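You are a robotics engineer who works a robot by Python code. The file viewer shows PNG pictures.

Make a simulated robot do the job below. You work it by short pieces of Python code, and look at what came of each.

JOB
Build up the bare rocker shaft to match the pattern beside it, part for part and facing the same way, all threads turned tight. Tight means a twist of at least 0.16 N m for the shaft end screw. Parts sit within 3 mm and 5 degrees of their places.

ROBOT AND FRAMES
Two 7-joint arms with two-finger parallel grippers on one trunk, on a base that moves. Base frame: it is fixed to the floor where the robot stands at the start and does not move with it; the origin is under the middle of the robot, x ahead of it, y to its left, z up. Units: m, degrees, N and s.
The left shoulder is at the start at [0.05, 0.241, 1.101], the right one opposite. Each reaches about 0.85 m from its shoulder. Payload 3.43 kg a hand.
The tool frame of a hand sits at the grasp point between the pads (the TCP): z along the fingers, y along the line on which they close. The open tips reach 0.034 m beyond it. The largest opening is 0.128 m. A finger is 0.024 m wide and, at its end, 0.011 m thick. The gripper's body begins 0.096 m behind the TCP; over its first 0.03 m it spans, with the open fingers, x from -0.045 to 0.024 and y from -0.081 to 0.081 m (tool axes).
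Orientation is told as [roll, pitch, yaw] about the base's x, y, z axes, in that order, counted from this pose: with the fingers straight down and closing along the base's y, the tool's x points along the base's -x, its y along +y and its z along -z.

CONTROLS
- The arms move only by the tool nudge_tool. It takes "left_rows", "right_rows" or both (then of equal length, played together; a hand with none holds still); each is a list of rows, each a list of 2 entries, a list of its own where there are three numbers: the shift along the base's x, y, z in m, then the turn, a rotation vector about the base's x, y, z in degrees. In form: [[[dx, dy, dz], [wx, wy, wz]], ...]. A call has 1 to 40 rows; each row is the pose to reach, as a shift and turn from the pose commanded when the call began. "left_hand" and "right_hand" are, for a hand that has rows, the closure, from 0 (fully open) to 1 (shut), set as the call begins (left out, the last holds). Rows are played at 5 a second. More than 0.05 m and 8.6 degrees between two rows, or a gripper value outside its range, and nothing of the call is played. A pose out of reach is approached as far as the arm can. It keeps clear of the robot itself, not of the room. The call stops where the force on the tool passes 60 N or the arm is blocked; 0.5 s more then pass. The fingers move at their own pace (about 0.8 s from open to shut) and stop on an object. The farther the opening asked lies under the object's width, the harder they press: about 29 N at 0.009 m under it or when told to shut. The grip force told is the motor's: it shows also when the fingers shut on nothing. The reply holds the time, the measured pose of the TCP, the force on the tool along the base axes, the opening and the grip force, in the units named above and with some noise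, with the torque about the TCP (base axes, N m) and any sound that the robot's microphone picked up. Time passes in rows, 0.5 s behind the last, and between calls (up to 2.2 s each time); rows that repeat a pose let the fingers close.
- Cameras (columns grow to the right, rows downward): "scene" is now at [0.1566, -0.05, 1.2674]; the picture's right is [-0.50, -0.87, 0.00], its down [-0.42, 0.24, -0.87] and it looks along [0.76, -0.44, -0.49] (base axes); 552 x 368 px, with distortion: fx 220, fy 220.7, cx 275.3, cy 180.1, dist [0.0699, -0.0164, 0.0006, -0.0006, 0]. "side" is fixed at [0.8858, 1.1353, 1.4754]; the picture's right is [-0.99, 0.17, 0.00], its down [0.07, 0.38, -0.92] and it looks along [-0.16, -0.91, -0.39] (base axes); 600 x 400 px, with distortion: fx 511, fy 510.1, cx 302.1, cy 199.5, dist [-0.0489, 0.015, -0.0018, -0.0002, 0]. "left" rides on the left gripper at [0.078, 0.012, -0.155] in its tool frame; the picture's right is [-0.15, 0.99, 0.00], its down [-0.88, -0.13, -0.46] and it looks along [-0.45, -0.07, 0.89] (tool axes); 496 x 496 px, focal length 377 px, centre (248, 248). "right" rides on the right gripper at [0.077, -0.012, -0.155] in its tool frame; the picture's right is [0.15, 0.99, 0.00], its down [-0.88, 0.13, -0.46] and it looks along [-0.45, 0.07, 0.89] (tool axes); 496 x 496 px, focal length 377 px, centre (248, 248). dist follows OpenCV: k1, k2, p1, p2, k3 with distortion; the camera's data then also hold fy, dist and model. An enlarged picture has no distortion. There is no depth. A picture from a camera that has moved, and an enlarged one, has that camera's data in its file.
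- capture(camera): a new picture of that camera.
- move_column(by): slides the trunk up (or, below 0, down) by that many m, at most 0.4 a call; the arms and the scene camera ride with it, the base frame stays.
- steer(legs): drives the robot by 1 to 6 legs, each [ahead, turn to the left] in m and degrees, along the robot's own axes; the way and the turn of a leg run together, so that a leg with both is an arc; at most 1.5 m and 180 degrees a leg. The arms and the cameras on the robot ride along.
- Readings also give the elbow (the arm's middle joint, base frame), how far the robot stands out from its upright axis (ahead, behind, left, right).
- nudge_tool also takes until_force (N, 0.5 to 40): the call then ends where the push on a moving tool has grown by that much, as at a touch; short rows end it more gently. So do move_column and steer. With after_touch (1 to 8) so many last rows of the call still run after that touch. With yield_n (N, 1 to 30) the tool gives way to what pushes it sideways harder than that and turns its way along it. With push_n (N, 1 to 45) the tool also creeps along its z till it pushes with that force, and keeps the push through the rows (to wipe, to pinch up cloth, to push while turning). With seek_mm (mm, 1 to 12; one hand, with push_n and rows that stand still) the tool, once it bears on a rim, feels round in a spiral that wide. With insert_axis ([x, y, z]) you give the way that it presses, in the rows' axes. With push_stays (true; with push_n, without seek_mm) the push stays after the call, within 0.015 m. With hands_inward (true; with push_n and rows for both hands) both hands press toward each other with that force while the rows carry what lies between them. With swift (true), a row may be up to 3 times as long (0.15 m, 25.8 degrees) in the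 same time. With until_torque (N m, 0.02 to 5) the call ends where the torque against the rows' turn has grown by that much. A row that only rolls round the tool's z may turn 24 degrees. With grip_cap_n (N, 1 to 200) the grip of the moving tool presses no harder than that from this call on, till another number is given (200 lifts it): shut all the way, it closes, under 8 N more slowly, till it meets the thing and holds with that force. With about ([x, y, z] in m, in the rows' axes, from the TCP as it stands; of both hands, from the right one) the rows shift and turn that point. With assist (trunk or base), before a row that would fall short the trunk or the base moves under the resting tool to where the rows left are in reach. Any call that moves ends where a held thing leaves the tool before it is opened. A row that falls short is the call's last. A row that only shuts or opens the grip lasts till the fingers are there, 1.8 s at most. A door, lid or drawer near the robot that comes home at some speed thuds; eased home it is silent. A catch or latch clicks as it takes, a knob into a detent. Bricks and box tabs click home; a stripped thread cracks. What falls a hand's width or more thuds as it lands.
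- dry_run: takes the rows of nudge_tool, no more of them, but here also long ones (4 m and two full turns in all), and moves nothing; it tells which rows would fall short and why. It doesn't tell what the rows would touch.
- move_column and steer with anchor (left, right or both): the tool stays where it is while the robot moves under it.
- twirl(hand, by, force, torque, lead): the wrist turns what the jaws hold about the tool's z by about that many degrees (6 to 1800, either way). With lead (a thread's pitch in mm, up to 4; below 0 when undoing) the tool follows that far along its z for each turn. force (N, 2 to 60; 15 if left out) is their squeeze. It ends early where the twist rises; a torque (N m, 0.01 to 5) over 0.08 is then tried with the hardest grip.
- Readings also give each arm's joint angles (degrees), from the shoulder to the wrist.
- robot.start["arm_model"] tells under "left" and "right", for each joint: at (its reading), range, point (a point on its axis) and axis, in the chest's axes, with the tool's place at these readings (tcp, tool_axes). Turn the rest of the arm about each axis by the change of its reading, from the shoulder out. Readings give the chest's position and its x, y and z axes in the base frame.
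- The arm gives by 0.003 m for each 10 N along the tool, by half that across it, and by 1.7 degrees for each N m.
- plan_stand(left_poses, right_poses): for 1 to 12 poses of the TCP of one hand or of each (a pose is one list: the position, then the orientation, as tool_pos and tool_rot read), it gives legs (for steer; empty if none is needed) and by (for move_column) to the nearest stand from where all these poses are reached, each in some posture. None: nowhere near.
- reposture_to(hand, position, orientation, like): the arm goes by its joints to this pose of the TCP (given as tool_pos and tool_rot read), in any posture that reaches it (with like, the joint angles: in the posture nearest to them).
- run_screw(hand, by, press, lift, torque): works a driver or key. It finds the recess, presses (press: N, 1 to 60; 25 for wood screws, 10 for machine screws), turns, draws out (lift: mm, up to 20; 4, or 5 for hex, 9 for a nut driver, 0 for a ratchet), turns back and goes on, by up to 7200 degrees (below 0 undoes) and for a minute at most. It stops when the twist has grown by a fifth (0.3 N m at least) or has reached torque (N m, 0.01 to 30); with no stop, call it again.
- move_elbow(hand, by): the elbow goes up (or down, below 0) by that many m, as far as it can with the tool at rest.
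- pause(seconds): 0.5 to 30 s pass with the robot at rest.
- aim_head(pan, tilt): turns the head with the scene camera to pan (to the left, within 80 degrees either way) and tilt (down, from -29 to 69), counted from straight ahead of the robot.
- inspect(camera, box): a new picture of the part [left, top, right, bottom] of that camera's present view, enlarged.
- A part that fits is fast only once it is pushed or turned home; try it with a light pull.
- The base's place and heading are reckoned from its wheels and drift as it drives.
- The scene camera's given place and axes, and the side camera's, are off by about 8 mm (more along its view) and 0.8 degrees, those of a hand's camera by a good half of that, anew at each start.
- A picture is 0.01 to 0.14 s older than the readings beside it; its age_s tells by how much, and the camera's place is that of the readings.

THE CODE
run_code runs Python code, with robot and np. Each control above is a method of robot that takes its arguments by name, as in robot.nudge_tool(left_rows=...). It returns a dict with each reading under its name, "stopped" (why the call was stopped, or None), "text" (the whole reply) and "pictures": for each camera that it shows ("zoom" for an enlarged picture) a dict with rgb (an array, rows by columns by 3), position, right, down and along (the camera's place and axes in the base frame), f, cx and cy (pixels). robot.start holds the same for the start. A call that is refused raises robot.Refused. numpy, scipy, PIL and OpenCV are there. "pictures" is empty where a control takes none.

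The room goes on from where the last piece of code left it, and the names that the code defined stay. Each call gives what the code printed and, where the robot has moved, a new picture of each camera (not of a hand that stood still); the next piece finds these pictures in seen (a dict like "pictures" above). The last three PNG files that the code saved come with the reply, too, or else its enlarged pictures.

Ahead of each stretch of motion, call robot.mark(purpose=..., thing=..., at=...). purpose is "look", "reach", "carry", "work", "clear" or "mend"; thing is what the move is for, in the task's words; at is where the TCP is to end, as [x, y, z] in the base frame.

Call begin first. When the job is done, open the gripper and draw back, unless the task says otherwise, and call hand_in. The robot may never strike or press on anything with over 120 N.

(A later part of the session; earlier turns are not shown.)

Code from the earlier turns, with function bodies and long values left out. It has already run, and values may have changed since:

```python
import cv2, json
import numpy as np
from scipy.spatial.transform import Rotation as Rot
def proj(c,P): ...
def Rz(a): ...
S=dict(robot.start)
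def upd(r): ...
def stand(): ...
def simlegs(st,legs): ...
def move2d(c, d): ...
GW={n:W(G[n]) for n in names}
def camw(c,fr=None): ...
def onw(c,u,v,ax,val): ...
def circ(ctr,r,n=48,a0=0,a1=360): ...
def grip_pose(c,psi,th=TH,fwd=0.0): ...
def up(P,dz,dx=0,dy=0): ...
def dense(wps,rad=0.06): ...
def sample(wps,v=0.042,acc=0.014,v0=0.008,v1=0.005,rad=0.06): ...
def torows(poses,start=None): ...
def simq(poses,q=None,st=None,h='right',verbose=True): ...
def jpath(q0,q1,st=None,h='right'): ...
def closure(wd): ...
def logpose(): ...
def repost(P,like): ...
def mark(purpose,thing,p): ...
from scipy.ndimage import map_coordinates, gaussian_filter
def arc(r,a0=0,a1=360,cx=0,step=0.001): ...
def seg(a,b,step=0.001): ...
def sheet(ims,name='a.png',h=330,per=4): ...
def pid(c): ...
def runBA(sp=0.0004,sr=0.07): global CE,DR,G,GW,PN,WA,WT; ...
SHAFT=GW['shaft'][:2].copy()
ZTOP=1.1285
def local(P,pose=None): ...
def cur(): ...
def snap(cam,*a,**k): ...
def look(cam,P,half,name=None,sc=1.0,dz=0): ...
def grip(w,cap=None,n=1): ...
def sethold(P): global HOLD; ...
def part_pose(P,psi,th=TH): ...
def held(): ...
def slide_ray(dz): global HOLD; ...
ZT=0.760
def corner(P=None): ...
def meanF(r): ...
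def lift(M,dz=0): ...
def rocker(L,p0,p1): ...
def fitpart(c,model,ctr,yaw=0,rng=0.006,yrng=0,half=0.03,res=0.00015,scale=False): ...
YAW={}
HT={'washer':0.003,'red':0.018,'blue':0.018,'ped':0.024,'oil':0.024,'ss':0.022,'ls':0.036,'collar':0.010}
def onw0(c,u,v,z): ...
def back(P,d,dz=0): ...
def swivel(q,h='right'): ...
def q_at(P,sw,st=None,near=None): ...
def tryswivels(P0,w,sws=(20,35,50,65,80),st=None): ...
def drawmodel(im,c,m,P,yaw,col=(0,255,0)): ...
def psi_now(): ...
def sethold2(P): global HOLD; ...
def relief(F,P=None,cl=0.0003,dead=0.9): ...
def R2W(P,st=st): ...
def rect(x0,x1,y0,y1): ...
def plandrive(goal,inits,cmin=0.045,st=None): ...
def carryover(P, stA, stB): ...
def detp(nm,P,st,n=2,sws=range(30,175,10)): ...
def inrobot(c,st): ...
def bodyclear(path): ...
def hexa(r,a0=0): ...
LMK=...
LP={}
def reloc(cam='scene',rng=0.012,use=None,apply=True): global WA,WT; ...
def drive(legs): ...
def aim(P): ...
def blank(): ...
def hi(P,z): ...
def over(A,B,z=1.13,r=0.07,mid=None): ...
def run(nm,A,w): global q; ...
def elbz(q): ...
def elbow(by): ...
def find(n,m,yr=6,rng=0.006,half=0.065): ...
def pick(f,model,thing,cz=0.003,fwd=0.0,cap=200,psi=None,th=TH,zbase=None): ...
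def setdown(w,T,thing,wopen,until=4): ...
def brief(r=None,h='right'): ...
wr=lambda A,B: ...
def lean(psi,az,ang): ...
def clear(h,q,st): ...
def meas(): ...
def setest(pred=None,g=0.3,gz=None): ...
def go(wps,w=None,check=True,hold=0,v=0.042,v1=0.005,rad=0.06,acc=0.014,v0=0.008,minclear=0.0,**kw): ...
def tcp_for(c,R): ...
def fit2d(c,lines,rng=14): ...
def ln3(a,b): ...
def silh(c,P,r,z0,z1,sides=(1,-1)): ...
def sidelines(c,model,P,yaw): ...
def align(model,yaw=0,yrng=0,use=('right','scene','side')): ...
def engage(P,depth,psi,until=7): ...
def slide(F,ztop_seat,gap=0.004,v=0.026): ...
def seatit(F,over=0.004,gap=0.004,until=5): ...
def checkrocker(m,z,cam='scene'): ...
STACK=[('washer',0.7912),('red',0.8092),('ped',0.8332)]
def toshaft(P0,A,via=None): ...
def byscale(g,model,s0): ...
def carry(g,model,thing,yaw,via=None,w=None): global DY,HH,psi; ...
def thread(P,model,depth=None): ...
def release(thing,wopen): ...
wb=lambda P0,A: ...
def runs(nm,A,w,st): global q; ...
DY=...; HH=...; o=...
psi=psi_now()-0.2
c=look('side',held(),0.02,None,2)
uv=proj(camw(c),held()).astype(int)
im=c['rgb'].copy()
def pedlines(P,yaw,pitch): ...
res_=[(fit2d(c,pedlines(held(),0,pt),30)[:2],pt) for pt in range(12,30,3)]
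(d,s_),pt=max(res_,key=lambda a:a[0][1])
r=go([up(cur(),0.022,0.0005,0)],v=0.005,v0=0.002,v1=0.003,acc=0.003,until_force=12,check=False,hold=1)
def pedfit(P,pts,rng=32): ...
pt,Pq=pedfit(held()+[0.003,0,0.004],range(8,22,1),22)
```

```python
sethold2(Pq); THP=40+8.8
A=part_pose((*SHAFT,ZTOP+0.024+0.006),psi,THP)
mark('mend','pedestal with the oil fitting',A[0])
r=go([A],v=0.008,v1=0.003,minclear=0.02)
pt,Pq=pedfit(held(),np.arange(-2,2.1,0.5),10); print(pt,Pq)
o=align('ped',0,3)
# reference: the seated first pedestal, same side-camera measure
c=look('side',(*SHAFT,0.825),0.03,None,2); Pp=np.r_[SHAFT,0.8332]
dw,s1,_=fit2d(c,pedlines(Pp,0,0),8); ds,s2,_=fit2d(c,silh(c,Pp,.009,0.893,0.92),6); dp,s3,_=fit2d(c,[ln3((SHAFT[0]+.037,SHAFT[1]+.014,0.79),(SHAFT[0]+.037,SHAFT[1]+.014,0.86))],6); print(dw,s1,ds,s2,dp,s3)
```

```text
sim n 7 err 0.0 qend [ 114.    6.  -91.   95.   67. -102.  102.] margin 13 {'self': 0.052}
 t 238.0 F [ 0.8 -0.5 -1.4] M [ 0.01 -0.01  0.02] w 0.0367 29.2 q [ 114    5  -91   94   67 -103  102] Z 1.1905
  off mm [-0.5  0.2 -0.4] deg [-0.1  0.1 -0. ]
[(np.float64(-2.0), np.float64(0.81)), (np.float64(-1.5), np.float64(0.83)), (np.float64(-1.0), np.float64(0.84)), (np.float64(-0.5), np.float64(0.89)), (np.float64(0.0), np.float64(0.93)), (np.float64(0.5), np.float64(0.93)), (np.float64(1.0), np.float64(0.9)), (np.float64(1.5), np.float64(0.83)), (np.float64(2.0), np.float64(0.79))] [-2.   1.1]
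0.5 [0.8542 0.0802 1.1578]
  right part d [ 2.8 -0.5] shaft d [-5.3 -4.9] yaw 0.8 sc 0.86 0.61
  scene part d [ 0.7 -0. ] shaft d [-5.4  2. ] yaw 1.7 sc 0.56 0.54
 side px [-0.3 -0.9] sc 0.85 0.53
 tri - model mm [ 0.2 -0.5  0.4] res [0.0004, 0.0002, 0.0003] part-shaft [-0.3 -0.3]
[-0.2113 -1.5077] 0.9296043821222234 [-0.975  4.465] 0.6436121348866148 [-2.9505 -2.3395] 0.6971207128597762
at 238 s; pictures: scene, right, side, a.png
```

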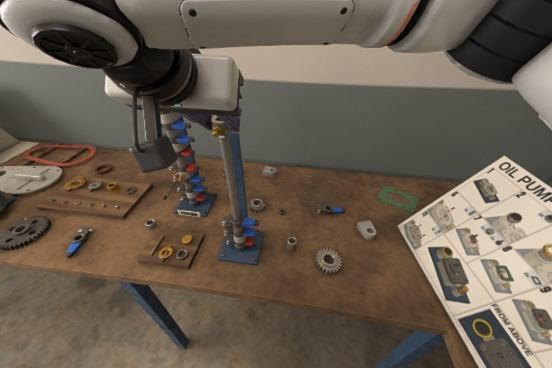

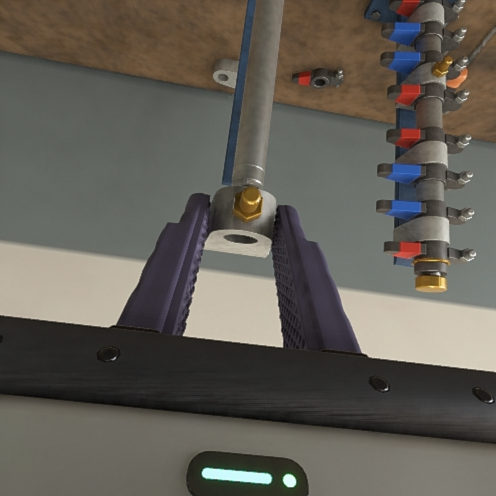

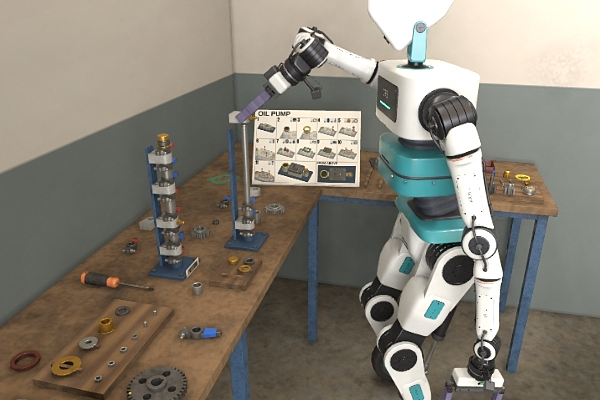

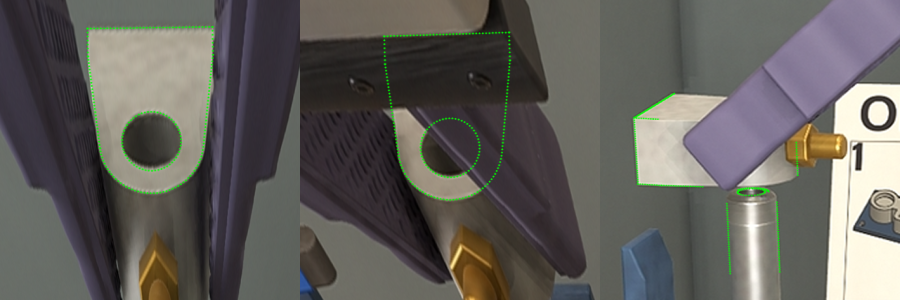

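```python
def edge1d(c,a,b,n,rng=0.002):
    """offset (m) along the 3D direction n of the strongest edge near the line a-b"""
    cw=camw(c); L=ln3(a,b); ts=np.arange(-rng,rng+1e-9,0.00005); im=c['rgb'].astype(float); pr=[]
    for t in ts:
        uv=proj(cw,L+t*np.array(n)); pr.append([map_coordinates(im[...,k],[uv[:,1],uv[:,0]],order=1).mean() for k in range(3)])
    g=np.linalg.norm(gaussian_filter(np.array(pr),(2.5,0),order=(1,0)),axis=1); return ts[np.argmax(g)],g.max()
def cyl(c,P,r,z0,z1,rng=0.0015):
    v=(np.array(P)-camw(c)['position'])[:2]; v/=np.linalg.norm(v); n=np.array([-v[1],v[0],0]); e=[]
    for s in(1,-1): e.append(edge1d(c,np.r_[P[:2],z0]+s*r*n,np.r_[P[:2],z1]+s*r*n,n,rng)[0])
    return round((e[0]+e[1])/2*1000,2),round((2*r+e[0]-e[1])*1000,2),n[:2].round(2)
Ps=np.r_[SHAFT,ZTOP]
for cam in('side','right','scene'):
    c=look(cam,Ps-[0,0,0.01],0.03 if cam=='side' else 0.045,None,2)
    print(cam,'tip',cyl(c,Ps,.009,1.118,1.124),'main',cyl(c,Ps,.009,1.095,1.113),'ped',cyl(c,Ps,.0165,1.136,1.141,0.0025))
c=look('side',Ps,0.03,None,2)
print('foot now',edge1d(c,(SHAFT[0]+.036,SHAFT[1]+.02,1.137),(SHAFT[0]+.036,SHAFT[1]+.02,1.155),(1,0,0)),'post',edge1d(c,(SHAFT[0]+.045,SHAFT[1]+.014,1.085),(SHAFT[0]+.045,SHAFT[1]+.014,1.10),(1,0,0)))
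c=look('side',(*SHAFT,0.86),0.05,None,2)
print('foot seated',edge1d(c,(SHAFT[0]+.036,SHAFT[1]+.02,0.812),(SHAFT[0]+.036,SHAFT[1]+.02,0.831),(1,0,0)),'post',edge1d(c,(SHAFT[0]+.045,SHAFT[1]+.014,0.812),(SHAFT[0]+.045,SHAFT[1]+.014,0.835),(1,0,0)),'shaft',cyl(c,Ps,.009,0.897,0.915))
c=look('right',Ps,0.025,None,1.5); sheet([cv2.flip(c['rgb'],-1)],h=500)
```

```text
side tip (np.float64(0.42), np.float64(18.35), array([0.94, 0.35])) main (np.float64(-0.38), np.float64(16.65), array([0.94, 0.35])) ped (np.float64(0.03), np.float64(37.45), array([0.94, 0.35]))
right tip (np.float64(-0.43), np.float64(17.95), array([-0.08,  1.  ])) main (np.float64(-0.38), np.float64(17.95), array([-0.08,  1.  ])) ped (np.float64(-0.42), np.float64(35.05), array([-0.08,  1.  ]))
scene tip (np.float64(-0.25), np.float64(18.2), array([-0.39,  0.92])) main (np.float64(-0.28), np.float64(18.15), array([-0.39,  0.92])) ped (np.float64(1.05), np.float64(31.8), array([-0.39,  0.92]))
foot now (np.float64(-0.00020000000000000313), np.float64(13.592230994181268)) post (np.float64(0.000299999999999996), np.float64(2.9733585275254266))
foot seated (np.float64(-5.0000000000003384e-05), np.float64(13.235835148389505)) post (np.float64(0.0012499999999999942), np.float64(4.93862173941186)) shaft (np.float64(0.4), np.float64(18.0), array([0.94, 0.35]))
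at 238 s; pictures: a.png
```

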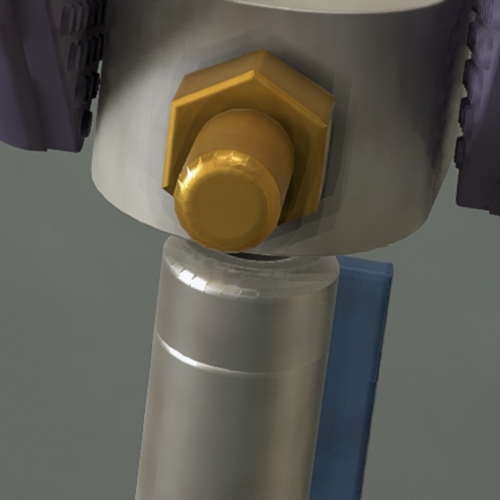

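```python
def creep(dxy,dyaw,zs,until=3,**kw):
    """part-top heights zs, after a small correction about the part"""
    P0=cur(); Ph=held(); Rn=Rz(dyaw)@P0[1]; ps=[(np.r_[Ph[:2]+dxy,z]-Rn@HOLD,Rn) for z in zs]; rows=torows(ps); rows+=[rows[-1]]*2
    r=upd(robot.nudge_tool(right_rows=rows,until_force=until,**kw)); brief(r); setest(ps[-1],0.4,1.0 if r['stopped'] else None); print('  meanF',meanF(r).round(1),'part',held().round(4),'depth',round((ZTOP+HH-held()[2])*1000,1)); return r
def depths(ds): return [ZTOP+HH-d/1000 for d in ds]
mark('carry','pedestal with the oil fitting onto the rocker shaft',part_pose((*SHAFT,STACK[-1][1]+HH),psi,THP)[0])
r=creep(np.array([-0.0003,0]),-0.7,depths([-4,-1.5,0.5,1.5,2.2,2.9,3.6,4.4,5.4,7,9,11,12.5,14,16,19,23]))
pt,Pq=pedfit(held(),np.arange(-3,8,1),10); print(pt,Pq)
```

```text
t 241.9 F [ 0.  -0.1 -1. ] M [ 0.02  0.03 -0.03] w 0.0367 28.9 q [ 112    5  -94   96   65 -101  105] Z 1.1905
  meanF [ 0.9 -0.1 -1.2] part [0.8531 0.0804 1.1293] depth 23.2
[(np.int64(-3), np.float64(0.79)), (np.int64(-2), np.float64(0.84)), (np.int64(-1), np.float64(0.92)), (np.int64(0), np.float64(0.92)), (np.int64(1), np.float64(0.81)), (np.int64(2), np.float64(0.77)), (np.int64(3), np.float64(0.73)), (np.int64(4), np.float64(0.69)), (np.int64(5), np.float64(0.65)), (np.int64(6), np.float64(0.63)), (np.int64(7), np.float64(0.34))] [-3.6  3.4]
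-1 [0.854  0.0804 1.1285]
at 242 s; pictures: scene, right, side, a.png
```

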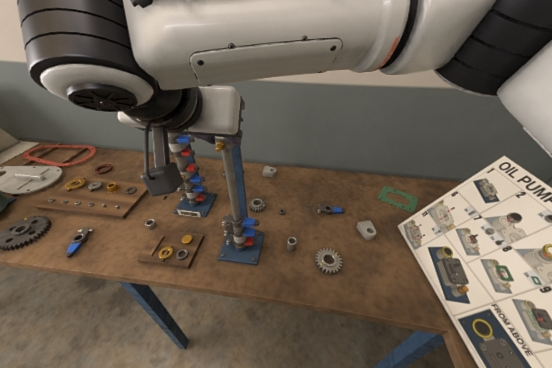

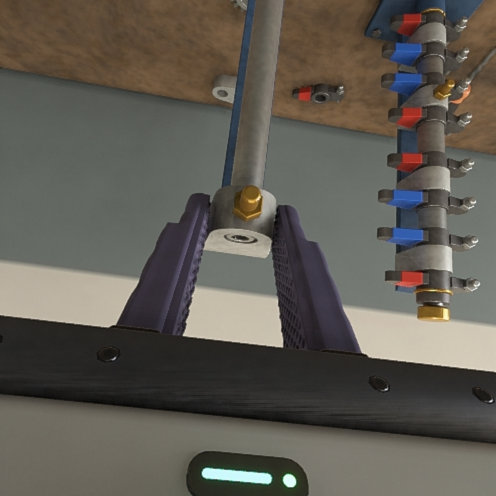

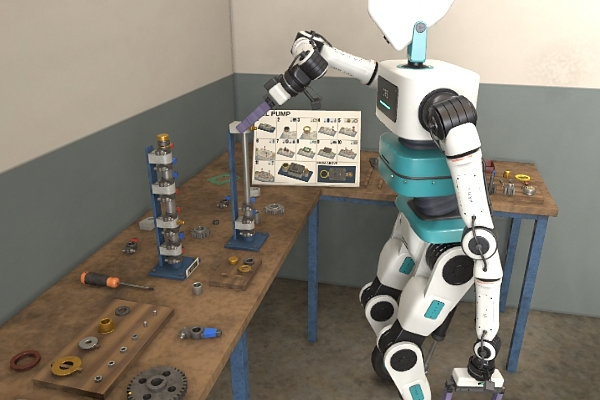

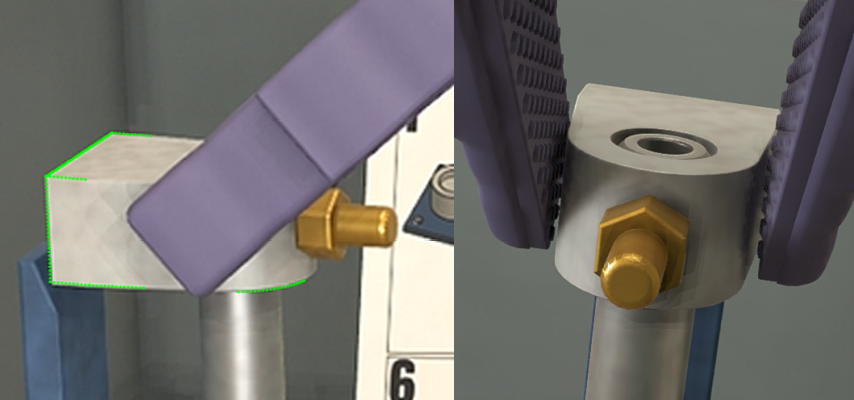

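```python
r=creep(np.array([0.0002,0]),0,depths([26,30,34,38]),until=5)
def finish(r,model):
    top=STACK[-1][1]+HH
    if r['stopped']: print('STOPPED'); return None
    if held()[2]-top>0.009:
        r=slide(meanF(r),top)
        if r['stopped']: return None
    r=seatit(meanF(r),gap=max(held()[2]-top,0.002)); print('  expected',round(top,4))
    if r['stopped'] and abs(held()[2]-top)<0.0025: STACK.append((model,round(top,4))); return r
    print('SEAT NOT AS EXPECTED')
r=finish(r,'oil')
sheet([cv2.flip(look('right',held()-[0,0,0.015],0.05)['rgb'],-1),look('side',held(),0.03)['rgb']],h=330)
```

```text
t 243.3 F [-0.8 -0.2 -0.6] M [0.05 0.01 0.01] w 0.0367 29.2 q [ 111    5  -94   97   64 -101  106] Z 1.1905
  meanF [ 0.2  0.4 -1. ] part [0.8528 0.0804 1.1143] depth 38.2
sim n 12 err 0.0 qend [  92.    1. -112.   96.   47.  -92.  121.] margin 14 {'shaft': 0.054, 'self': 0.054}
 t 246.3 F [ 1.3  0.7 -0.4] M [-0.03 -0.05 -0.01] w 0.0362 29.2 q [  90    2 -109   96   44  -94  120] Z 1.1905
  off mm [-0.1  0.4  0.8] deg [-0.  0.  0.]
  meanF [ 0.9  0.7 -1.2] part [0.8527 0.0808 0.92  ]
stopped: stopped in row 5 (right hand): the force on the tool changed by as much as was asked; the commanded pose now l []
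 t 248.0 F [-0.6 -0.4  0.2] M [-0.   -0.04  0.01] w 0.0362 29.6 q [  89    2 -110   96   44  -94  120] Z 1.1905
  off mm [-0.3 -0.3  5. ] deg [ 0.  -0.1 -0. ]
  part [0.8528 0.0806 0.9163]
  expected 0.9152
at 248 s; pictures: scene, right, side, a.png
```

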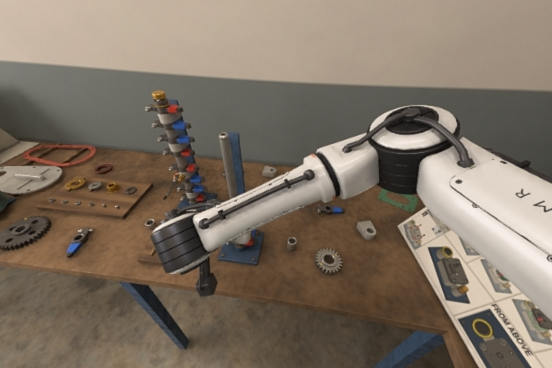

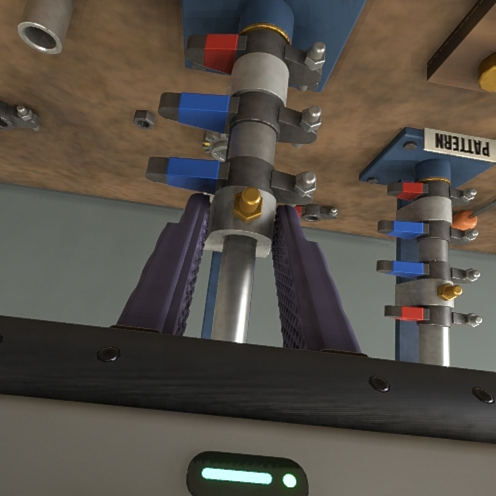

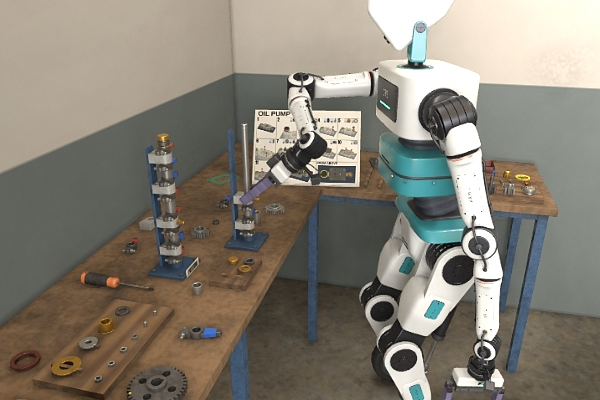

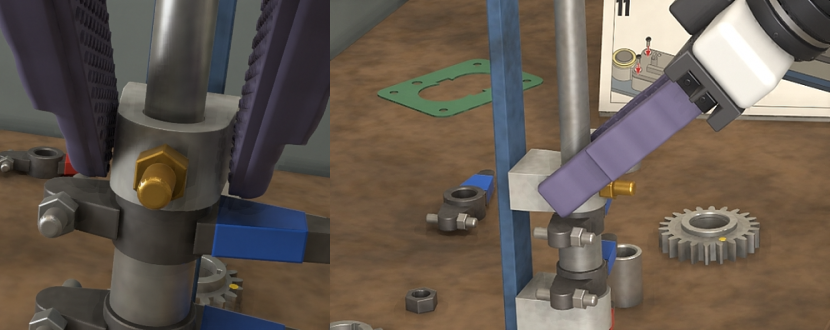

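```python
P0=cur(); Pm=grip_pose((0.93,-0.12,1.11),10); wret=[back(P0,0.05,0.035)+(0.02,),grip_pose((0.82,-0.03,1.0),5,44)+(0.06,),Pm]
q=None; run('ret',P0,wret); qm=q.copy(); st0=stand()
for n,hds in(('redC',(5,-8,-20)),('redD',(-25,-40,-55))):
  Gn=grip_pose((*GW[n][:2],ZT+.003),YAW[n])
  for hd in hds:
    stn=(st0[0],st0[1],hd,st0[3]); Pn=carryover(Pm,st0,stn); q=qm.copy(); print(n,hd,Pn[0].round(2),round(bodyclear([stn[:3]]),3))
    runs('  out',Pn,[hi(Gn,1.14 if n=='redC' else 1.05)+(0.13,),Gn],stn)
```

```text
ret sim n 12 err 0.0 qend [112.  49. -90. 115.  71. -89.  76.] margin 12 {'shaft': 0.066, 'self': 0.054}
redC 5 [ 0.89 -0.28  1.14] 0.068
  out sim n 24 err 0.0 qend [ 130.  131. -137.   90.   56.  -37.   13.] margin 10 {'bench': 0.086, 'wall': 0.096, 'sign': 0.057}
redC -8 [ 0.84 -0.39  1.14] 0.064
  out sim n 21 err 0.0 qend [  91.   88. -133.   86.   41.  -15.   66.] margin 14 {'bench': 0.086, 'wall': 0.096, 'sign': 0.058}
redC -20 [ 0.76 -0.49  1.14] 0.055
  out sim n 18 err 0.0 qend [  73.   70. -109.   78.   54.  -21.   50.] margin 26 {'bench': 0.086, 'wall': 0.096, 'sign': 0.058}
redD -25 [ 0.73 -0.53  1.14] 0.054
  out sim n 21 err 0.0 qend [ 127.  144. -130.   99.   68.  -42.  -15.] margin 3 {'bench': 0.086, 'wall': 0.086, 'sign': 0.033, 'pump': 0.091}
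redD -40 [ 0.61 -0.61  1.14] 0.064
  out sim n 18 err 0.0 qend [ 102.   97. -142.   97.   53.  -13.   36.] margin 5 {'bench': 0.086, 'wall': 0.086, 'sign': 0.06, 'pump': 0.091}
redD -55 [ 0.46 -0.66  1.14] 0.071
  out sim n 15 err 0.0 qend [  74.   72. -110.   88.   62.  -16.   31.] margin 27 {'bench': 0.086, 'wall': 0.086, 'pump': 0.091}
at 248 s; pictures: none, as the robot has not moved
```

```python
P0=release('pedestal with the oil fitting',0.046)
Gn=grip_pose((*GW['redC'][:2],ZT+.003),YAW['redC']); mark('reach','red rocker on the right bench',Gn[0])
r=go(wret,v1=0.012,minclear=0.03)
gs=[checkrocker(m,z) for m,z in STACK if m in('red','blue')]
drive([[0,-40]])
r=go([hi(Gn,1.14)+(0.13,),up(Gn,0.05)],v=0.038,minclear=0.03)
f=find('redC','red',5,rng=0.009); sheet([f['im'],gs[-1]['im']],h=260)
```

```text
t 248.7 F [ 0.6  0.2 -0.6] M [ 0.02 -0.    0.01] w 0.0464 0.1 q [  90    2 -110   96   44  -93  120] Z 1.1905
sim n 11 err 0.0 qend [112.  49. -90. 115.  71. -89.  76.] margin 12 {'shaft': 0.067, 'self': 0.054}
 t 251.3 F [-0.1 -0.1 -0.6] M [-0.02  0.    0.01] w 0.0464 0.1 q [111  49 -89 115  71 -90  75] Z 1.1908
  off mm [0.4 0.7 0.2] deg [ 0.  -0.   0.1]
  stack red 0.809 d [0.4 0.2] yaw 89.5 0.76
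  stack blue 0.851 d [0.4 0.9] yaw 89.9 0.74
  stack blue 0.891 d [-0.9 -0. ] yaw 91.5 0.74
 t 253.7 F [-0.   0.3 -0.3] M [-0.01  0.01 -0.02] w 0.0464 0.1 q [111  49 -89 115  70 -90  76] Z 1.1908
 stand [  0.343  -0.099 -19.39    1.191]
sim n 18 err 0.0 qend [  79.   75. -107.   85.   60.  -27.   42.] margin 26 {'wall': 0.096, 'sign': 0.059}
 t 257.6 F [ 0.2 -0.6  0.2] M [ 0.01 -0.02 -0.02] w 0.0464 0.0 q [  77   76 -105   85   60  -27   42] Z 1.1907
  off mm [ 0.6 -0.4 -0.4] deg [-0.  -0.1  0.1]
redC [ 0.7112 -0.7926  0.778 ] d [9.1 5.8] yaw -29.3 score 0.73
at 258 s; pictures: scene, right, left, side, a.png
```

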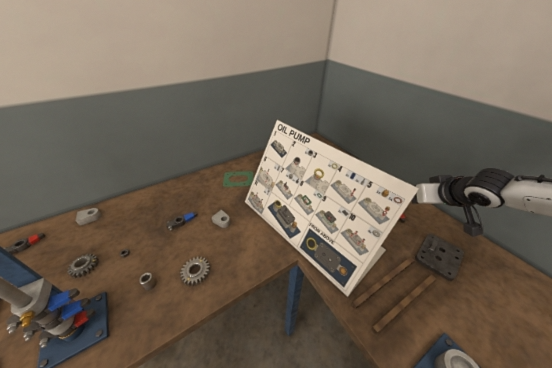

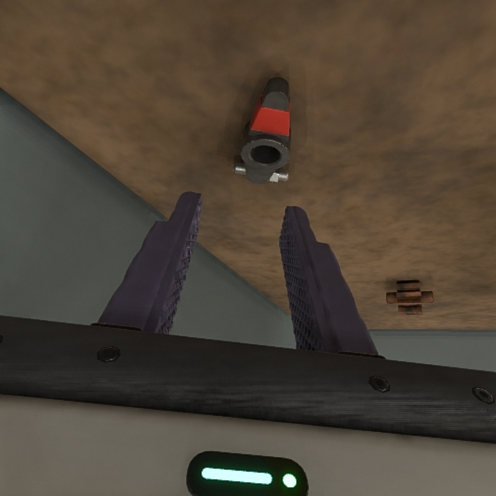

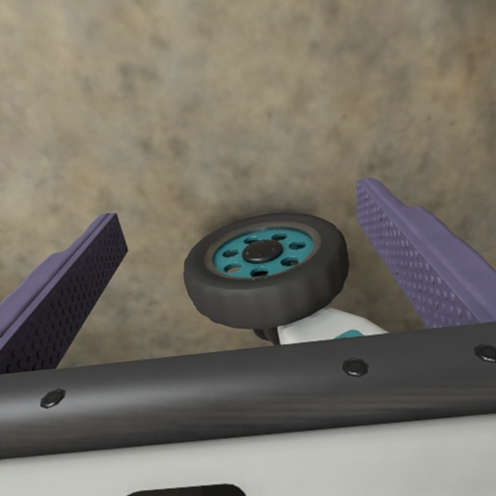

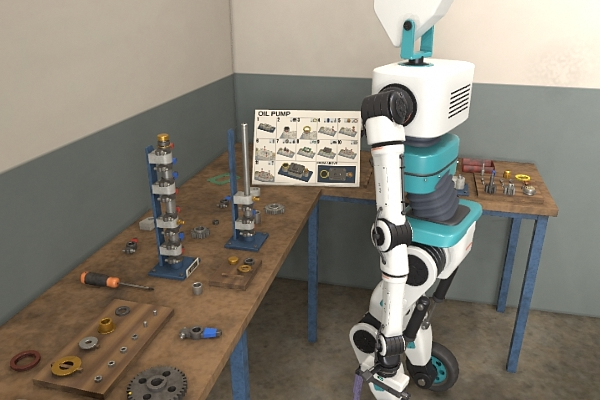

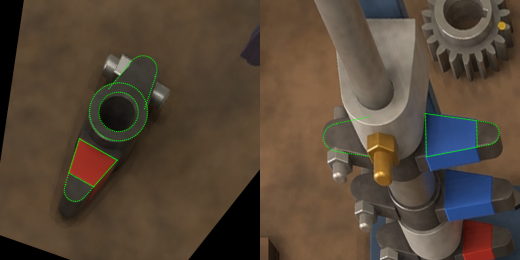

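```python
def fetch_back(g,model,thing,yaw,legs,wfun,hgt=0.045):
    """lift into the pose that ends over the shaft after the legs, then drive"""
    global psi,DY,HH
    HH=HT[model]; DY=g['dy'] if yaw is not None else 0
    if yaw is not None: psi=yaw-DY
    e=simlegs(stand(),legs)[-1]; stn=(e[0],e[1],e[2],stand()[3]); A=part_pose((*SHAFT,ZTOP+HH+hgt),psi); AC=carryover(A,stn,stand())
    mark('carry',thing+' onto the rocker shaft',part_pose((*SHAFT,STACK[-1][1]+HH),psi)[0])
    go(wfun(cur(),AC),minclear=0.03,v1=0.01); drive(legs); reloc(); print(' held',held().round(4))
f=fitpart(look('right',f['p'],0.065,None,2),'red',f['p'],f['yaw'],0.002,3); print(f['d'],f['yaw'])
g=pick(f,'red','red rocker on the right bench')
if g and abs(S['right_grip_width']-0.0296)<0.002:
    fetch_back(g,'red','red rocker',90,[[0,28]],lambda P0,AC:[hi(P0,1.16)+(0.13,),AC]); o=align('red',psi_now()+DY,3)
```

```text
[ 0.1124 -0.0097] -29.200387005685418
sim n 4 err 0.0 qend [  71.   70. -106.   78.   54.  -21.   49.] margin 41 {'bench': 0.086, 'wall': 0.099, 'sign': 0.061}
 t 258.9 F [ 0.1  0.  -0.1] M [-0.03 -0.01  0.06] w 0.0464 0.0 q [  73   70 -108   79   54  -21   50] Z 1.191
  off mm [-0.1  0.1  0.2] deg [0. 0. 0.]
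 t 259.8 F [-0.5  0.1  0. ] M [-0.02  0.    0.03] w 0.0293 28.7 q [  73   70 -108   79   54  -21   50] Z 1.191
held at [ 0.8 -0.2 14.7] yaw -30.0 psi -29.1 score 0.67
sim n 25 err 0.0 qend [107.  12. -78.  66. 116. -74. -24.] margin 35 {'sign': 0.055, 'self': 0.071}
 t 265.2 F [ 0.4  0.7 -1.1] M [-0.05  0.02 -0.01] w 0.0293 29.1 q [106  13 -77  67 114 -74 -23] Z 1.1907
  off mm [-0.2  0.2  0.3] deg [-0.  -0.1 -0.1]
 t 267.4 F [ 0.4 -0.4 -1.7] M [-0.01 -0.02 -0.02] w 0.0293 29.0 q [106  12 -77  67 114 -74 -23] Z 1.1908
 stand [ 0.343 -0.099  8.81   1.191]
reloc turn -0.31 shift at shaft mm [ 0.9 -2.7] {'shaft': 0.6, 'sFL': 0.5, 'sFR': 0.4, 'sBL': 11.0, 'sBR': 0.5, 'pFR': 0.5, 'pBR': 0.2, 'gear': 0.4, 'lspacer': 0.2, 'spacer1': 0.4, 'collar': 0.5, 'w2': 0.3}
 stand [ 0.343 -0.099  8.505  1.191]
 held [0.8555 0.076  1.1926]
  right part d [ 0.6 -0.1] shaft d [0.2 0.3] yaw 88.9 sc 0.85 1.0
  scene part d [-3.4 -0.5] shaft d [-0.2 -0.1] yaw 87.5 sc 0.43 0.93
 side px [-10.3  14.8] sc 0.48 0.67
 tri - model mm [ 1.1  2.6 -2.1] res [0.001, 0.0007, 0.0009] part-shaft [ 2.4 -1.4]
at 267 s; pictures: scene, right, left, side, a.png
```

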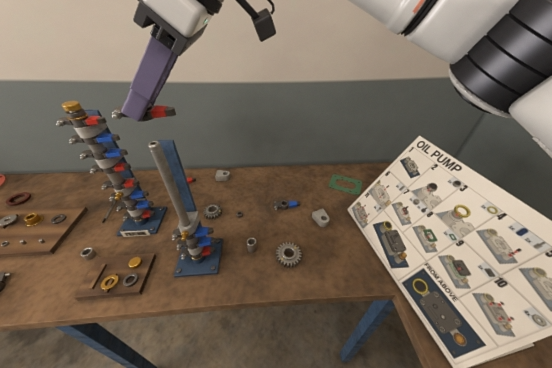

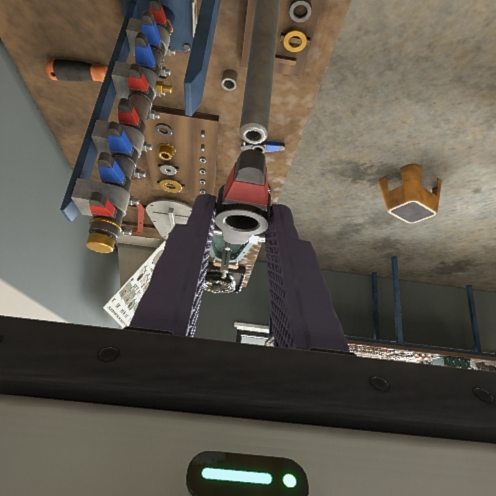

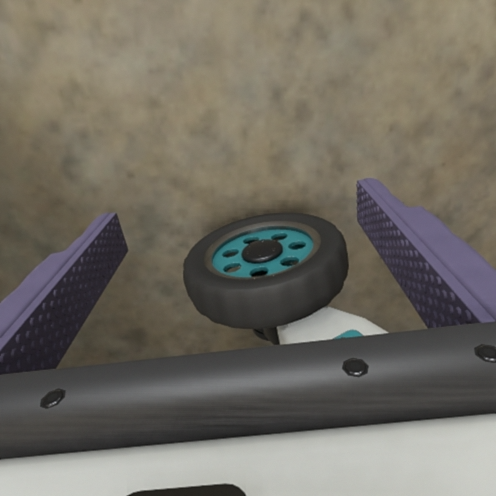

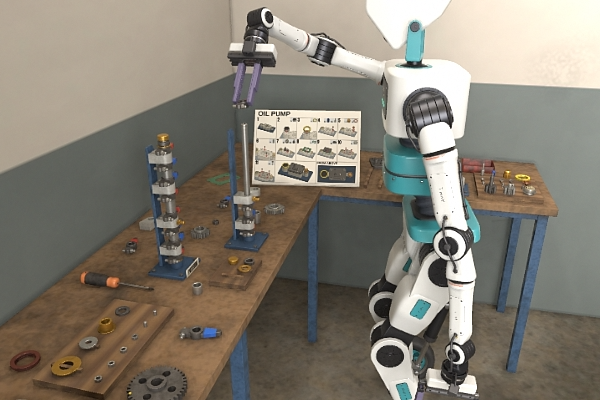

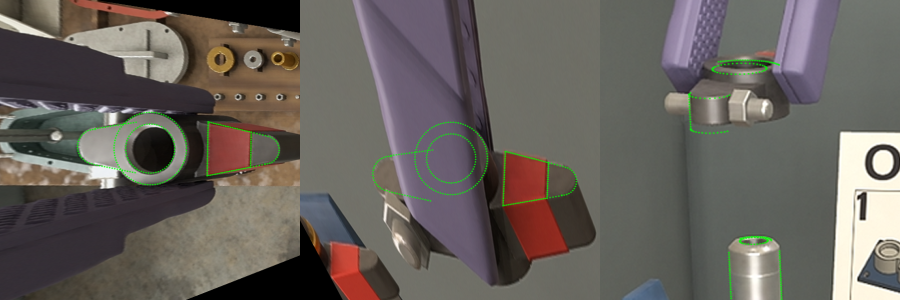

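```python
psi=psi_now()+1.1
r=thread(np.r_[SHAFT+[0.0012,-0.0036],held()[2]-0.0004],'red')
sheet([cv2.flip(look('right',held()-[0,0,0.015],0.05)['rgb'],-1),look('side',held(),0.03)['rgb']],h=260)
```

```text
sim n 14 err 0.0 qend [100.  15. -80.  73. 111. -68. -24.] margin 36 {'self': 0.072}
 t 270.7 F [ 0.3 -1.9 -1.1] M [-0.1  -0.01  0.02] w 0.0293 29.4 q [ 99  14 -78  72 110 -69 -24] Z 1.1908
  off mm [ 0.2 -0.1  0.4] deg [-0.1  0.1 -0. ]
  meanF [-0.2 -1.9 -1.7] part [0.8544 0.0799 1.1269]
sim n 11 err 0.0 qend [ 82.  18. -87.  79. 100. -52. -28.] margin 38 {'shaft': 0.031, 'self': 0.08}
 t 273.5 F [ 0.3 -0.1 -2. ] M [-0.04  0.01 -0.02] w 0.0293 28.6 q [ 80  17 -84  78  97 -54 -28] Z 1.1908
  off mm [-0.1  0.3  0.1] deg [-0.1  0.1  0. ]
  meanF [ 0.5  0.1 -2. ] part [0.8542 0.0797 0.9373]
stopped: stopped in row 5 (right hand): the force on the tool changed by as much as was asked; the commanded pose now l []
 t 275.1 F [ 0.  -0.3  0.4] M [-0.01 -0.   -0.02] w 0.0293 28.8 q [ 79  17 -84  78  97 -54 -28] Z 1.1907
  off mm [0.  0.  5.6] deg [ 0.1 -0.  -0. ]
  part [0.8542 0.0798 0.9348]
  expected 0.9332
at 275 s; pictures: scene, right, side, a.png
```

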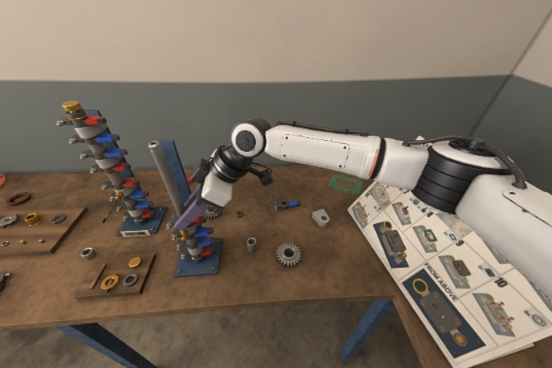

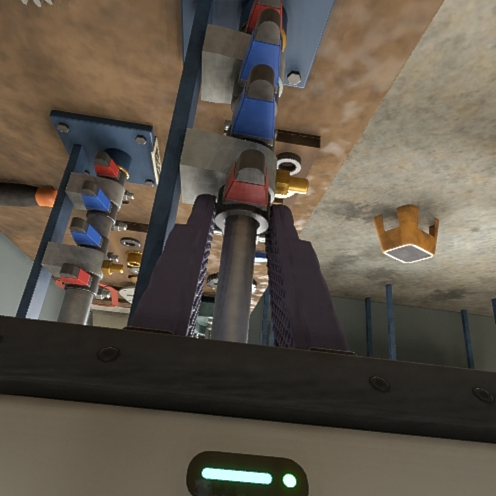

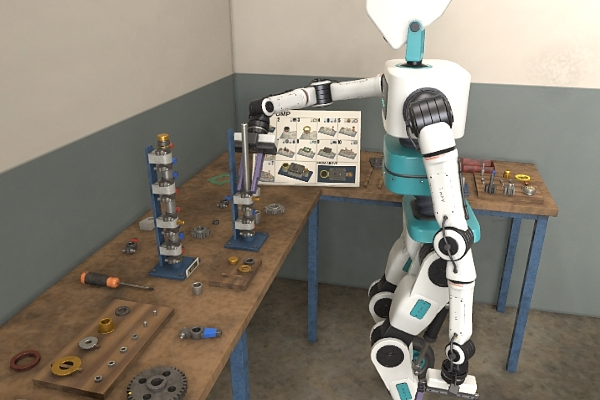

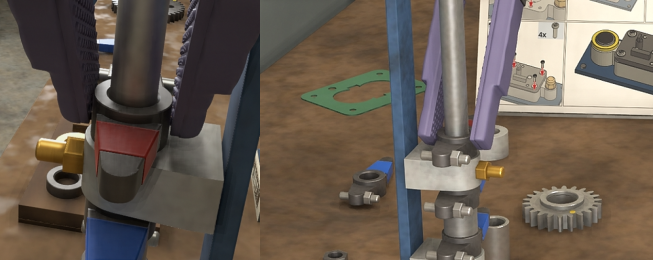

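```python
P0=release('red rocker',0.0365)
GW['lspacer']=np.r_[LP['lspacer'][:2],ZT+0.0355]; Gn=grip_pose((*GW['lspacer'][:2],ZT+.006),35); mark('reach','long spacer',Gn[0])
r=go([back(P0,0.05,0.03)+(0.02,),grip_pose((0.875,-0.055,0.93),55)+(0.04,),up(Gn,0.055)],w=None,v=0.034,minclear=0.02)
f=find('lspacer','spacer',0,half=0.04); g=checkrocker('red',STACK[-1][1]); sheet([f['im'],g['im']],h=260)
```

```text
t 275.9 F [ 0.5 -0.1 -0.4] M [ 0.    0.02 -0.02] w 0.0364 0.0 q [ 79  17 -84  78  97 -54 -28] Z 1.1908
sim n 13 err 0.0 qend [ 68.  34. -93. 108.  32. -58.  63.] margin 33 {'sign': 0.084, 'shaft': 0.043, 'self': 0.089}
 t 279.0 F [ 0.2  1.2 -1. ] M [-0.05 -0.01  0.03] w 0.0364 0.1 q [ 66  34 -91 108  32 -58  61] Z 1.1908
  off mm [ 0.1  0.  -1.1] deg [ 0.1  0.  -0. ]
lspacer [ 0.8794 -0.0615  0.7955] d [2.5 2. ] yaw 0.0 score 0.71
  stack red 0.933 d [0.3 0.3] yaw 90.1 0.77
at 279 s; pictures: scene, right, side, a.png
```

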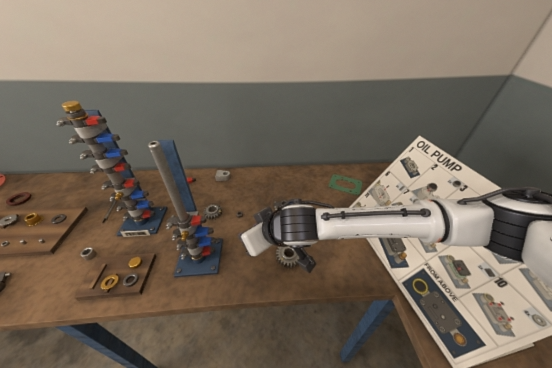

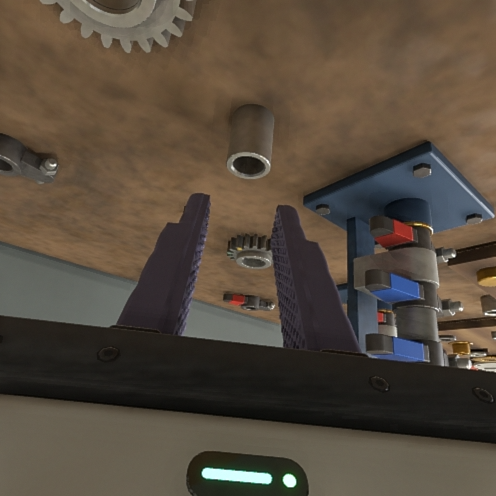

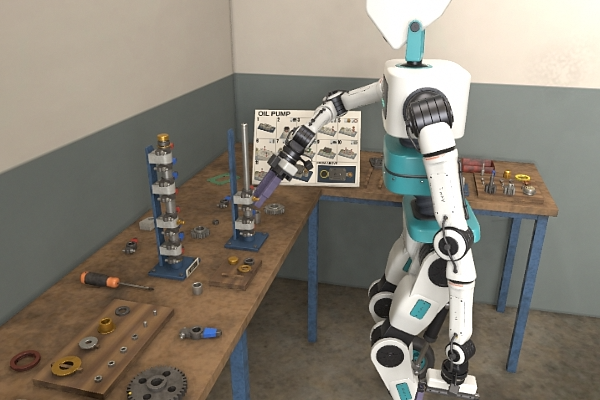

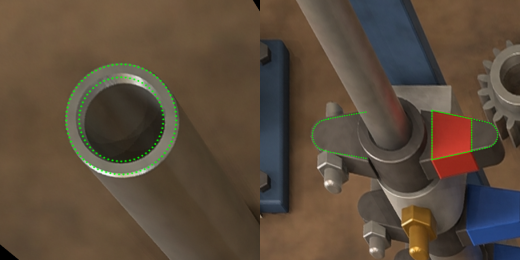

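```python
LMK.pop('lspacer')
g=pick(f,'spacer','long spacer',psi=35,cz=0.006)
print(S['right_gripper opening'] if 'right_gripper opening' in S else [k for k in S if 'right' in k])
```

```text
sim n 4 err 0.0 qend [ 61.  32. -93. 101.  26. -53.  62.] margin 38 {'bench': 0.089, 'sign': 0.077}
 t 280.1 F [0.4 0.4 0.4] M [ 0.02  0.03 -0.02] w 0.0364 0.0 q [ 61  32 -94 101  26 -53  62] Z 1.1908
  off mm [-0.5 -0.1  0.3] deg [ 0.  0. -0.]
 t 280.9 F [ 0.1 -0.2  1.2] M [-0.02  0.03 -0.03] w 0.0247 28.9 q [ 61  31 -94 101  26 -54  62] Z 1.1908
held at [-1.6 -0.2 29. ] yaw 0.0 psi 35.0 score 0.65
['right_tool_pos', 'right_tool_rot', 'right_contact_force', 'right_moment', 'right_grip_width', 'right_gripper_force', 'right_joint angles', 'right_elbow', "right joints allow a turn about the tool's z of", 'right_mean force', 'stopped in row 4 (right hand)', 'stopped in row 3 (right hand)', 'stopped in row 15 (right hand)', 'stopped in row 5 (right hand)', 'stopped in row 13 (right hand)']
at 281 s; pictures: scene, right, side, a.png
```

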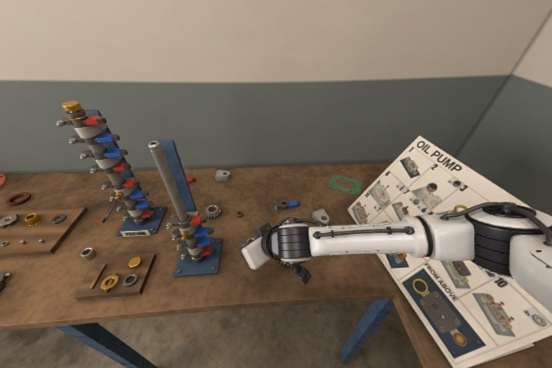

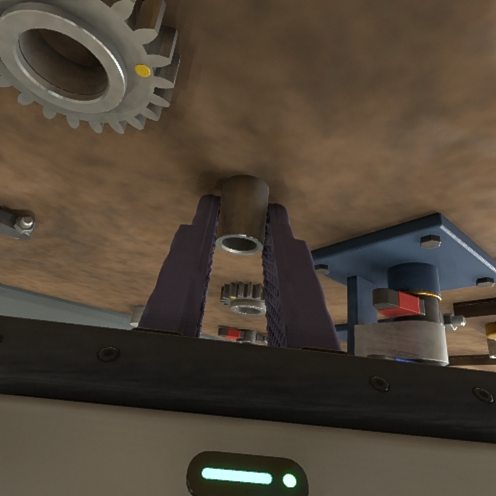

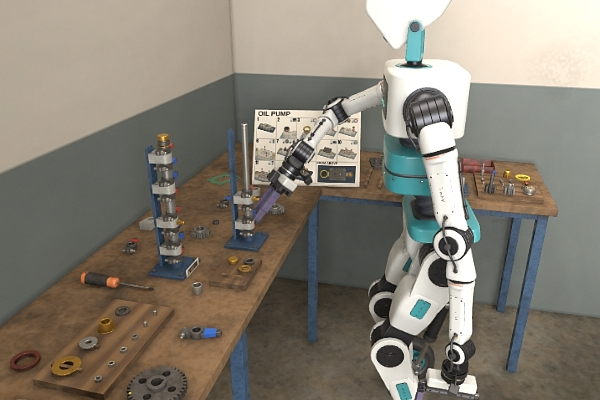

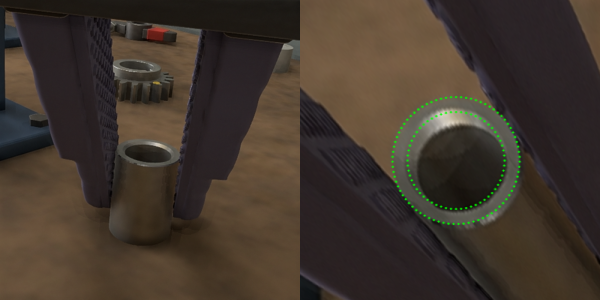

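```python
HT['spacer']=0.036; psi=40
carry(g,'spacer','long spacer',None,w=lambda P0,A:[up(P0,0.16)+(0.08,),up(A,0.035,0.01,-0.07)+(0.05,),up(A,0.018)+(0.012,),A])
o=align('spacer')
```

```text
sim n 15 err 0.0 qend [103.   8. -73.  89.  72. -83.  50.] margin 29 {'sign': 0.079, 'shaft': 0.094, 'self': 0.063}
 t 284.4 F [-0.3 -0.8 -0.3] M [ 0.04 -0.01  0.01] w 0.0248 28.9 q [103   8 -73  89  71 -83  51] Z 1.1908
  off mm [-0.3 -0.2 -0.7] deg [-0.  -0.2 -0. ]
  right part d [-0.  0.] shaft d [1.2 1.5] yaw 0.0 sc 0.72 1.0
  scene part d [-2.4 -2.3] shaft d [-0.  -0.3] yaw 0.0 sc 0.56 0.95
 side px [0.3 4.4] sc 0.5 0.64
 tri - model mm [ 0.1 -0.5 -1.1] res [0.0002, 0.0002, 0.0] part-shaft [-0.2 -0.7]
at 284 s; pictures: scene, right, side, a.png
```

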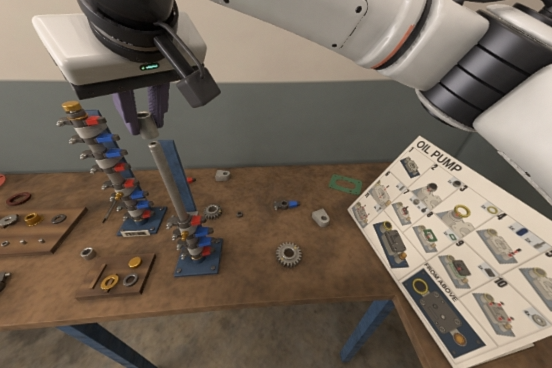

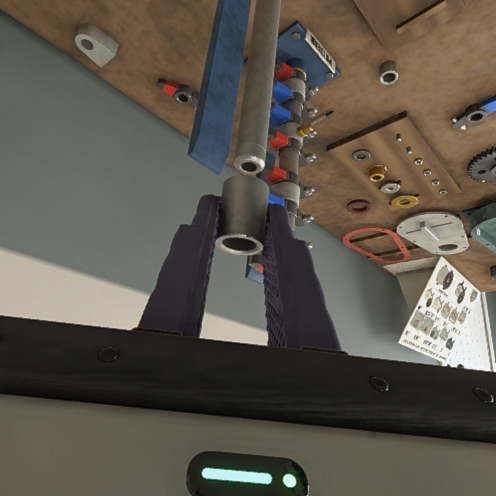

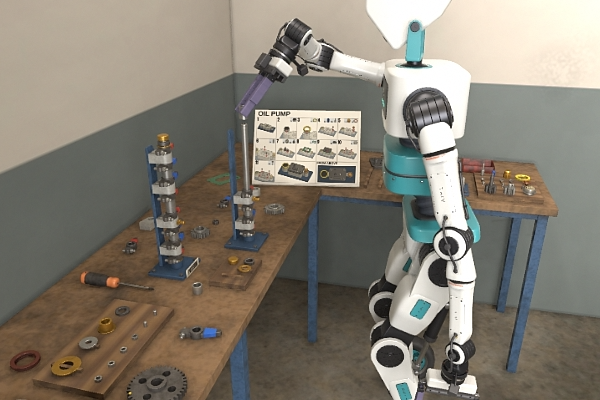

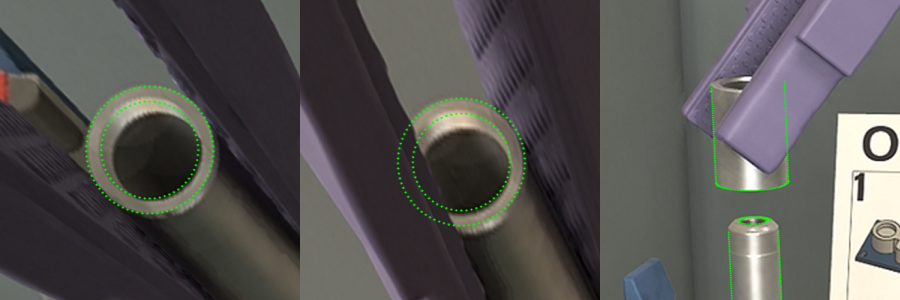

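```python
r=thread(o['P'],'spacer'); print(STACK[-1])
```

```text
sim n 7 err 0.0 qend [100.   9. -76.  92.  69. -81.  53.] margin 31 {'self': 0.064}
 t 286.3 F [-4.2 -2.   1.5] M [-0.07  0.09  0.03] w 0.0248 29.3 q [100   8 -75  91  69 -81  52] Z 1.1905
  off mm [-0.1 -0.2  0.2] deg [-0.1  0.1  0. ]
  meanF [-4.3 -1.8  0.4] part [0.8542 0.0798 1.1447]
sim n 11 err 0.0 qend [ 84.  11. -89.  98.  50. -69.  61.] margin 32 {'shaft': 0.031, 'self': 0.068}
 t 289.1 F [-3.7 -2.   0.8] M [-0.03  0.07 -0.01] w 0.0248 29.5 q [ 82  11 -87  98  49 -70  60] Z 1.1905
  off mm [ 0.4 -0.2  0.2] deg [-0.   0.1 -0.1]
  meanF [-3.1 -1.5  0.1] part [0.8537 0.0792 0.9733]
stopped: stopped in row 5 (right hand): the force on the tool changed by as much as was asked; the commanded pose now l []
 t 290.8 F [-1.3 -0.1 -0.4] M [-0.02  0.03 -0.03] w 0.0248 28.6 q [ 82  11 -87  98  48 -70  60] Z 1.1908
  off mm [0.3 0.1 4.2] deg [ 0.  -0.1 -0. ]
  part [0.8534 0.079  0.9694]
  expected 0.9692
('spacer', 0.9692)
at 291 s; pictures: scene, right, side
```

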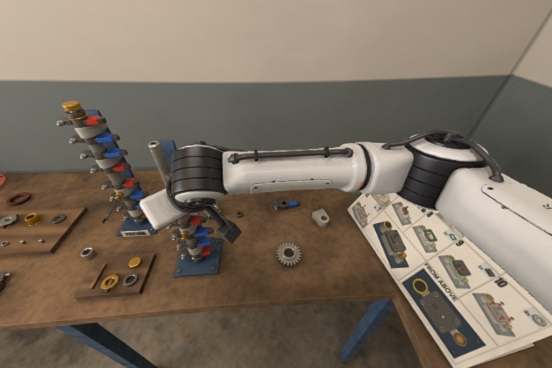

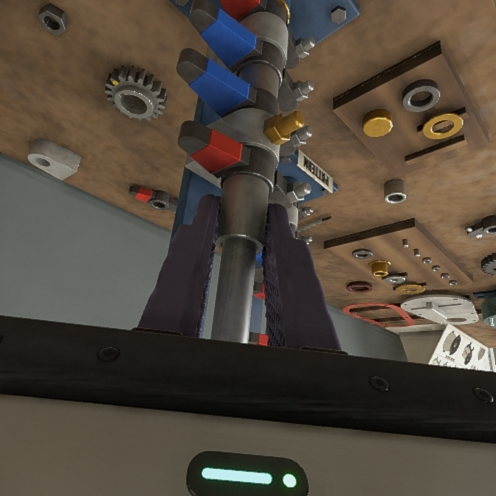

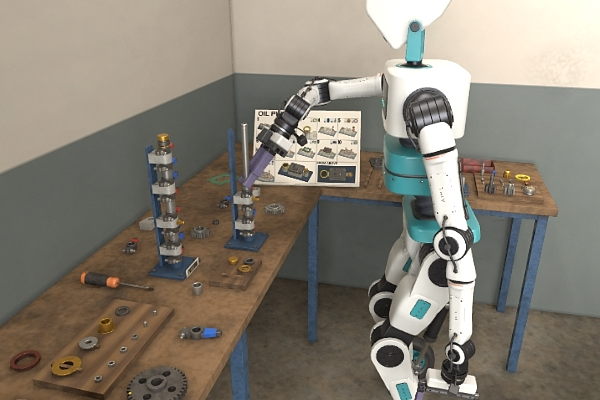

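```python
P0=cur(); st0=stand(); print(np.round(st0,3), swivel(S['right_joint angles']))
q=np.array(S['right_joint angles'],float)
T=grip_pose((0.93,-0.12,1.11),10)
W1=[back(P0,0.05,0.03)+(0.03,),T]
run('lift',P0,W1)
for hd in(-55,):
    legs=[[0,(hd-st0[2])/0.982]]; p=simlegs(st0,[[0,hd-st0[2]]]); print('bodyclear',bodyclear(p))
    stn=(st0[0],st0[1],hd,st0[3])
    print('turn clear',min(min(v for k,v in clear('right',q,(x,y,h,st0[3])).items() if k!='self') for x,y,h in p))
    Tn=carryover(T,st0,stn); print(Tn[0])
    Gn=grip_pose((*GW['redD'][:2],ZT+0.055),YAW['redD'])
    q0=q.copy()
    runs('reach',Tn,[hi(Gn,1.05)+(0.08,),Gn],stn); print(swivel(q))
    Gp=grip_pose((*GW['redD'][:2],ZT+0.003),YAW['redD'])
    runs('down',Gn,[Gp],stn)
    detp('grip',Gp,stn,3)
```

```text
[ 0.342 -0.099  8.605  1.191] 82.94290282539237
lift sim n 10 err 0.0 qend [ 97.  31. -74. 104.  63. -93.  67.] margin 22 {'shaft': 0.044, 'self': 0.076}
bodyclear 0.05417121792504859
turn clear 0.05904657119933555
[ 0.5776 -0.625   1.1438]
reach sim n 16 err 0.0 qend [ 61.  77. -86.  94.  68. -28.  20.] margin 22 {'wall': 0.086, 'sign': 0.071}
102.49008618927319
down sim n 4 err 0.0 qend [ 56.  73. -88.  88.  63. -21.  23.] margin 51 {'bench': 0.086, 'wall': 0.086, 'pump': 0.091}
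grip sc 43 sw 110 [ 65  73 -99  88  63 -19  26] wall 0.086
grip sc 43 sw 100 [ 42  72 -70  88  64 -25  18] wall 0.086
grip sc 43 sw 90 [ 25  68 -46  88  62 -31  11] wall 0.086
at 291 s; pictures: none, as the robot has not moved
```

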